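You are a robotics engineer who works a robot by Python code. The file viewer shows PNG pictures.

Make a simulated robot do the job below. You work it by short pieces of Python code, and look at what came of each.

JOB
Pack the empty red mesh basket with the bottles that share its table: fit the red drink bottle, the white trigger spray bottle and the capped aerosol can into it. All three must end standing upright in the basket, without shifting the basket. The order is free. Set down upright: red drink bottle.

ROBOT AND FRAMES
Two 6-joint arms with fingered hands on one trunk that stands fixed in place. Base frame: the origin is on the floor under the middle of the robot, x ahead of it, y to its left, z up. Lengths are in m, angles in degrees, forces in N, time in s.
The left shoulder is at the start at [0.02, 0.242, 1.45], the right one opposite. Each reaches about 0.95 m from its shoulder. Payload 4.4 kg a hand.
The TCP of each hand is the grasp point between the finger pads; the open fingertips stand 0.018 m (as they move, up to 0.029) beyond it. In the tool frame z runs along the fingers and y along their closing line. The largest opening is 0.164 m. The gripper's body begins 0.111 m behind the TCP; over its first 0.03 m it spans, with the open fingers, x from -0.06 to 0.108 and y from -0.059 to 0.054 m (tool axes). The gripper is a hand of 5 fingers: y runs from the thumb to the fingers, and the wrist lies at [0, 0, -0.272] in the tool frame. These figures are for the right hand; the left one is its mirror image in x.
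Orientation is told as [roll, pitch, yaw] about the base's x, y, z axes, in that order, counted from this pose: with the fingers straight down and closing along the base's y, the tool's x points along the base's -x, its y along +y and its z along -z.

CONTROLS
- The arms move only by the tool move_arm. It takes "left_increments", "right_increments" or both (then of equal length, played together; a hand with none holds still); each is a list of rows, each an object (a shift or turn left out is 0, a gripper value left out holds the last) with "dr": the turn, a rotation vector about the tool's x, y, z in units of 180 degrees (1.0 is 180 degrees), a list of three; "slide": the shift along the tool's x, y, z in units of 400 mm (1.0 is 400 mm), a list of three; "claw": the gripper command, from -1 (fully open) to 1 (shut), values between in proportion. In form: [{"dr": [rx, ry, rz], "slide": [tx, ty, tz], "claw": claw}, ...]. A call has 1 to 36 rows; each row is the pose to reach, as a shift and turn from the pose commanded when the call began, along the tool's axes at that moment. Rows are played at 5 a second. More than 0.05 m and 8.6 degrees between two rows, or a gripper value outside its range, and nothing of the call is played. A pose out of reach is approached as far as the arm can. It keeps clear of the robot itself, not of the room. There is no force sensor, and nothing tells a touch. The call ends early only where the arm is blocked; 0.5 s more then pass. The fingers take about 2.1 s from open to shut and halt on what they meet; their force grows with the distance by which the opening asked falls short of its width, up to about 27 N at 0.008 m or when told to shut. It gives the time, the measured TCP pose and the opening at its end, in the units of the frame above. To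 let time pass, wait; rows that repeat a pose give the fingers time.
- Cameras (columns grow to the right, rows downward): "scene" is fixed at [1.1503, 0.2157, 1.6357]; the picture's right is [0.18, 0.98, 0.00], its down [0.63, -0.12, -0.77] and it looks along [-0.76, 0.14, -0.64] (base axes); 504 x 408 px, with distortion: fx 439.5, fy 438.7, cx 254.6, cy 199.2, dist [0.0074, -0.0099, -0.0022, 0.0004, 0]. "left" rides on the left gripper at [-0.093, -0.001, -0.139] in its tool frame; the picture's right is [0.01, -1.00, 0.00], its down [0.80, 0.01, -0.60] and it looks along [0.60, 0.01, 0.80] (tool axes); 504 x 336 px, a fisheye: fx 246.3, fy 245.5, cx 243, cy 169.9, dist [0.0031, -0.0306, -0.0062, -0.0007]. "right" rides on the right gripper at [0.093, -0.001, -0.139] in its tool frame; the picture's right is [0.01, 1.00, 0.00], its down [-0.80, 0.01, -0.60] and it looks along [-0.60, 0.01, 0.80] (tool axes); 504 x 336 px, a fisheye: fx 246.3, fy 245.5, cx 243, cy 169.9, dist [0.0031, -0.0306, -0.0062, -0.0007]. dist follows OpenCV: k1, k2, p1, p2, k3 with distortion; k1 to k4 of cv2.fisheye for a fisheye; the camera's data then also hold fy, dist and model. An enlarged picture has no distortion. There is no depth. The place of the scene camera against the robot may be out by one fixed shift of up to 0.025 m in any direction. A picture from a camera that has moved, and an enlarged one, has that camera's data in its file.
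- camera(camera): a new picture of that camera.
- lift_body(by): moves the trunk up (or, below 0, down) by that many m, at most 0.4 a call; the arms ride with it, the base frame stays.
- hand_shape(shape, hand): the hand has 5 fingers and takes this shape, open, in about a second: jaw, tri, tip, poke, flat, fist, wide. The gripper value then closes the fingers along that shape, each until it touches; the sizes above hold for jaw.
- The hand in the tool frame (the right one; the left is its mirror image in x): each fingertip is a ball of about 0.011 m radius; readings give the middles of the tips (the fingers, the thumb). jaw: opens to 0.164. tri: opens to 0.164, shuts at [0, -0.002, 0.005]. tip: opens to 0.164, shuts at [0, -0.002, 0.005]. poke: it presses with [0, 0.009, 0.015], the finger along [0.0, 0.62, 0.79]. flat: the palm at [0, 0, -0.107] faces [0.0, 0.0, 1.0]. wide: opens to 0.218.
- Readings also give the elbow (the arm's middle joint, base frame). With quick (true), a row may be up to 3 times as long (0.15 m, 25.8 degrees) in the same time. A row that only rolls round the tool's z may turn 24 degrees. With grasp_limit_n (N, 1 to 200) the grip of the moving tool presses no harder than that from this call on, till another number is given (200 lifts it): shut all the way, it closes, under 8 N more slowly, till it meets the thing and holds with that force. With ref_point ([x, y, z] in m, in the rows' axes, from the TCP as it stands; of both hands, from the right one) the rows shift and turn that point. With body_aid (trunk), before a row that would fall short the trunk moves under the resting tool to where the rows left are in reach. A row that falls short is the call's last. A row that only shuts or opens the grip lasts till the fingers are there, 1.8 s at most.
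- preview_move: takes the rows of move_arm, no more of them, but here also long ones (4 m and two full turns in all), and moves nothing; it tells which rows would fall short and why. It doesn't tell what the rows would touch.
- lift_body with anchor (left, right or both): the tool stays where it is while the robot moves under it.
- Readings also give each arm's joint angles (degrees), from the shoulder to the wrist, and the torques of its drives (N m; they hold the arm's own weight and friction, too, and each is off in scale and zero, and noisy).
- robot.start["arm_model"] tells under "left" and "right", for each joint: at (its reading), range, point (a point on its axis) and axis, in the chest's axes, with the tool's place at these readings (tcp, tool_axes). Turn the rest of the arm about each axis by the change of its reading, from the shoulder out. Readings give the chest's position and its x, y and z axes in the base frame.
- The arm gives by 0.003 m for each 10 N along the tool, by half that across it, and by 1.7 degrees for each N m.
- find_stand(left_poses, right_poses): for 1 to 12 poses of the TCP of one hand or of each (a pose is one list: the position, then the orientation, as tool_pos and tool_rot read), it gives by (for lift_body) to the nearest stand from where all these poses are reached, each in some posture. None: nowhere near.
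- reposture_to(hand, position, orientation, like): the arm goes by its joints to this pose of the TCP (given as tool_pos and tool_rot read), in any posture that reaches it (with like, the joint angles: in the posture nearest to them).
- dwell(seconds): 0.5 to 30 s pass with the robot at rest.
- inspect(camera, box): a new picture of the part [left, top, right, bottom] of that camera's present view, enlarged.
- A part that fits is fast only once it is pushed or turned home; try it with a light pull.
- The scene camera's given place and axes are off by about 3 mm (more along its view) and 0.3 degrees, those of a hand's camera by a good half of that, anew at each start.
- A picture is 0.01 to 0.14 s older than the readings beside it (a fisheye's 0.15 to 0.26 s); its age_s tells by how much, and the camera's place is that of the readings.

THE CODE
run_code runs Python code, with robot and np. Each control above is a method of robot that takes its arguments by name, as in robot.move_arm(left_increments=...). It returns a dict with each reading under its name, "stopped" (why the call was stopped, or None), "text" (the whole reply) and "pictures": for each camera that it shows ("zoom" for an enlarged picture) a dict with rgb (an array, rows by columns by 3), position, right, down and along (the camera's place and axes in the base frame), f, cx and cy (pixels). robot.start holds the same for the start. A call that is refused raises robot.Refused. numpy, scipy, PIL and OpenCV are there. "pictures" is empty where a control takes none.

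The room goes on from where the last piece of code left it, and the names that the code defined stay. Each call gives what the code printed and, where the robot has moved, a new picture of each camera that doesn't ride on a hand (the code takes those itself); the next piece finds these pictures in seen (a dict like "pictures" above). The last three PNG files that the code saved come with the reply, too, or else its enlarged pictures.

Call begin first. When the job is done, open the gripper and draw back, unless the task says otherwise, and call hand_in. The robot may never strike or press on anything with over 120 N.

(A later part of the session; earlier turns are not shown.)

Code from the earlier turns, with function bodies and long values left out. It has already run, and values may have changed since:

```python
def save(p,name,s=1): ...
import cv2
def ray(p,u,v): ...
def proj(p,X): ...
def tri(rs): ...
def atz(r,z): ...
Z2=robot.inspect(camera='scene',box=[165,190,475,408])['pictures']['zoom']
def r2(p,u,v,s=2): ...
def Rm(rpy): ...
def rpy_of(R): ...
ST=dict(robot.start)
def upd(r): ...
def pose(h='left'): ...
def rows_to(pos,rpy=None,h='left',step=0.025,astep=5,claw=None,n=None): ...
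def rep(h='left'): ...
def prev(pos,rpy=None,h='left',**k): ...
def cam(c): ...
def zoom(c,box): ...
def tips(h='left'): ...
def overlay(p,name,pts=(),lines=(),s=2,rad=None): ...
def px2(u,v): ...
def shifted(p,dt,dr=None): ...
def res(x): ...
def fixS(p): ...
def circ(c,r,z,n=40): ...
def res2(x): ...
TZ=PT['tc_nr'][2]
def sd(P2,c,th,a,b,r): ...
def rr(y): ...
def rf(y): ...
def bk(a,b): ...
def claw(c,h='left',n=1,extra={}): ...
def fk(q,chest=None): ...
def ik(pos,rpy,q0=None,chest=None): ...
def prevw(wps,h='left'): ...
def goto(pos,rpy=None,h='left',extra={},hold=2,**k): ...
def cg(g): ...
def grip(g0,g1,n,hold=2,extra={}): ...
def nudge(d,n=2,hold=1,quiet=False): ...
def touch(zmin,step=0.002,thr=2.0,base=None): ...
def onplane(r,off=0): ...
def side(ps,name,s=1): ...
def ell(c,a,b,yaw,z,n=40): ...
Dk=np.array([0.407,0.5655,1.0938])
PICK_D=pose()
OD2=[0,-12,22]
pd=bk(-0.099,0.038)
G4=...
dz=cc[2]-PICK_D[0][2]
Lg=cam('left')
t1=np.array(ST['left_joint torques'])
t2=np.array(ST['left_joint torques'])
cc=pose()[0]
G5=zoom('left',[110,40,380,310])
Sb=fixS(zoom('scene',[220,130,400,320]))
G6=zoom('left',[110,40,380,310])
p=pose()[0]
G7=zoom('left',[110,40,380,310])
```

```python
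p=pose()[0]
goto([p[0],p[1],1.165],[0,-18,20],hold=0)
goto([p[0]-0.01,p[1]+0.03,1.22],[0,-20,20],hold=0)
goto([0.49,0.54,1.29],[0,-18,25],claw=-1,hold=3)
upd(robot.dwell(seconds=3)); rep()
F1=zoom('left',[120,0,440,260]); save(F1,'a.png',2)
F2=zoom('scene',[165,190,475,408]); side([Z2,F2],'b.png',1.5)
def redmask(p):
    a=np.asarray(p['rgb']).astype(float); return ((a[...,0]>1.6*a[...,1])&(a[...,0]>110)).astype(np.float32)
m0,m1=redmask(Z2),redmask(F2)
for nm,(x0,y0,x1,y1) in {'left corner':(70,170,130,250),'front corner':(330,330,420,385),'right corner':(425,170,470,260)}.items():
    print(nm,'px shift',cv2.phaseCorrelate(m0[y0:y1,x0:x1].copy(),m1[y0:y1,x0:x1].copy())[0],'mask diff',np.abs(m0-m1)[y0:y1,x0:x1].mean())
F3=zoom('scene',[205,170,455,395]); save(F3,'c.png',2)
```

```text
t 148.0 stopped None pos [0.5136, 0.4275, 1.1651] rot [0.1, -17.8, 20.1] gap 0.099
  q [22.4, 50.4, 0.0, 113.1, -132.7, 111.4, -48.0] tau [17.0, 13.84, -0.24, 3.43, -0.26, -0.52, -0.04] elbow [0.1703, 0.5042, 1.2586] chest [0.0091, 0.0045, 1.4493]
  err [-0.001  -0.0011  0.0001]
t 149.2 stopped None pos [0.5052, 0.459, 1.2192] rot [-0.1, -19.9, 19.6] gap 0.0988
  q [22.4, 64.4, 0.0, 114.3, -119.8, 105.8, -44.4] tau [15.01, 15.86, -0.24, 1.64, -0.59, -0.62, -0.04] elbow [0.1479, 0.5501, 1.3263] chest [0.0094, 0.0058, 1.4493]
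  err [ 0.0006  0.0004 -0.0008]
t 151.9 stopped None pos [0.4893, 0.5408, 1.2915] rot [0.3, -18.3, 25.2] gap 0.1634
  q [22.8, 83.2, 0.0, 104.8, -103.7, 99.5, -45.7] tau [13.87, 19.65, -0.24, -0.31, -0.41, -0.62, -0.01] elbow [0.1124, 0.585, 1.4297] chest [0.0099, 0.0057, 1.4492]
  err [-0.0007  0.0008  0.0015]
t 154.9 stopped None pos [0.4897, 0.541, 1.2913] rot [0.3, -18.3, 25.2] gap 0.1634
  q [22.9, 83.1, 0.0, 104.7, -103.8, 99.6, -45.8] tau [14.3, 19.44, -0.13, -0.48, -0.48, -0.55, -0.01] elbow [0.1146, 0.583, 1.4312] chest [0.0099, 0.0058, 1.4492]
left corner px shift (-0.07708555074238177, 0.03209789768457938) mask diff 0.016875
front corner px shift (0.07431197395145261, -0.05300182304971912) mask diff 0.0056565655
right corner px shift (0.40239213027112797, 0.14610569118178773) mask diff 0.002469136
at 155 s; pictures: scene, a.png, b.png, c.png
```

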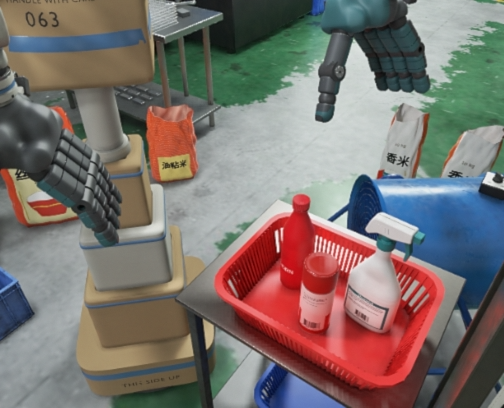

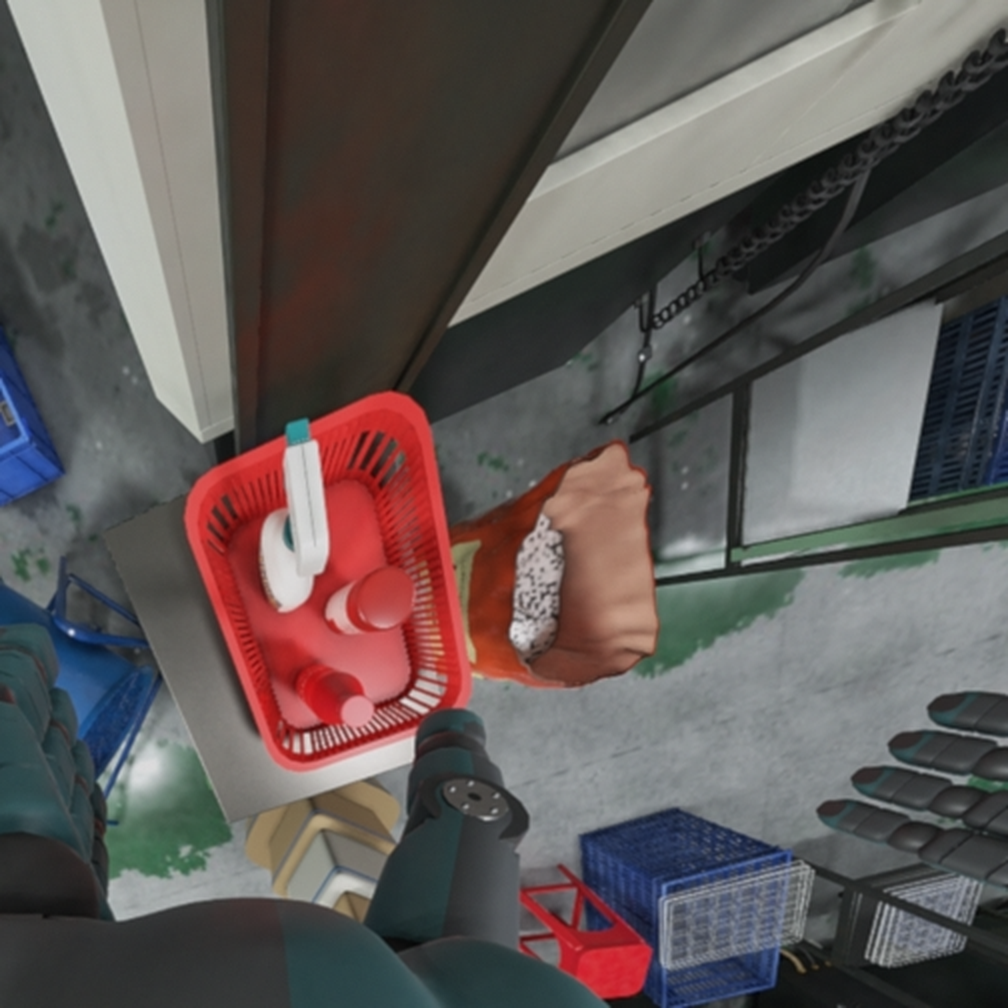

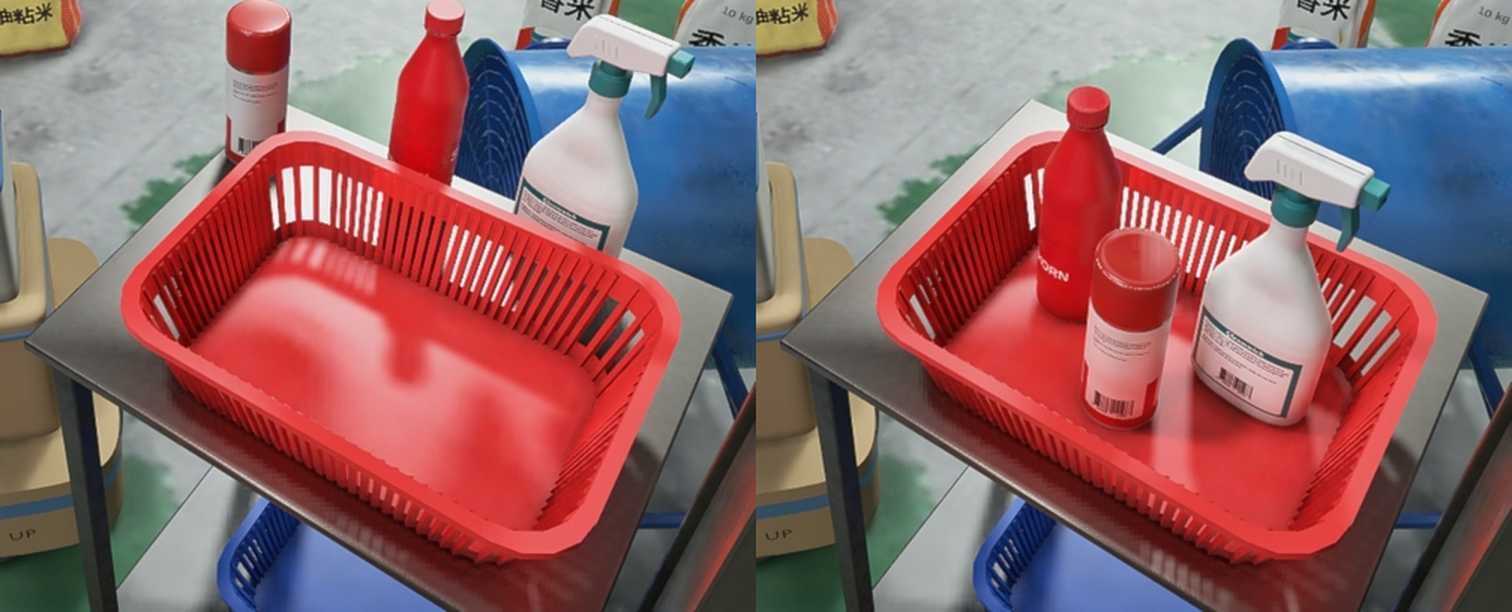

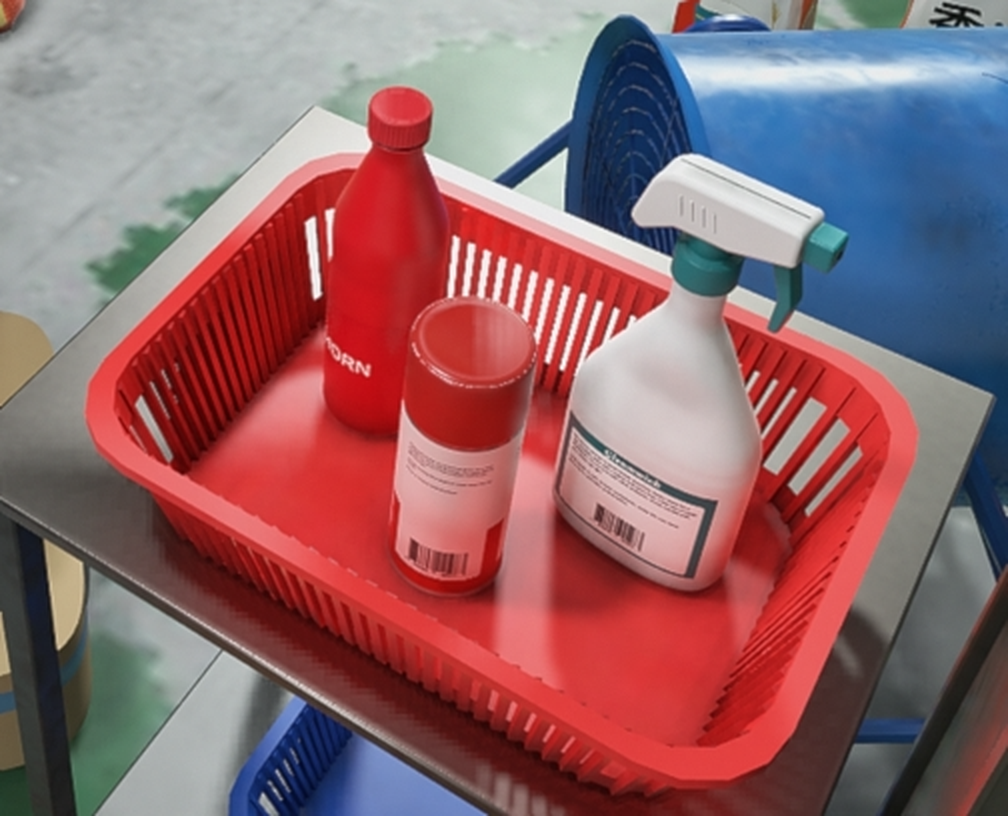

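Request:
hand_in()

```text
Handed in.
```

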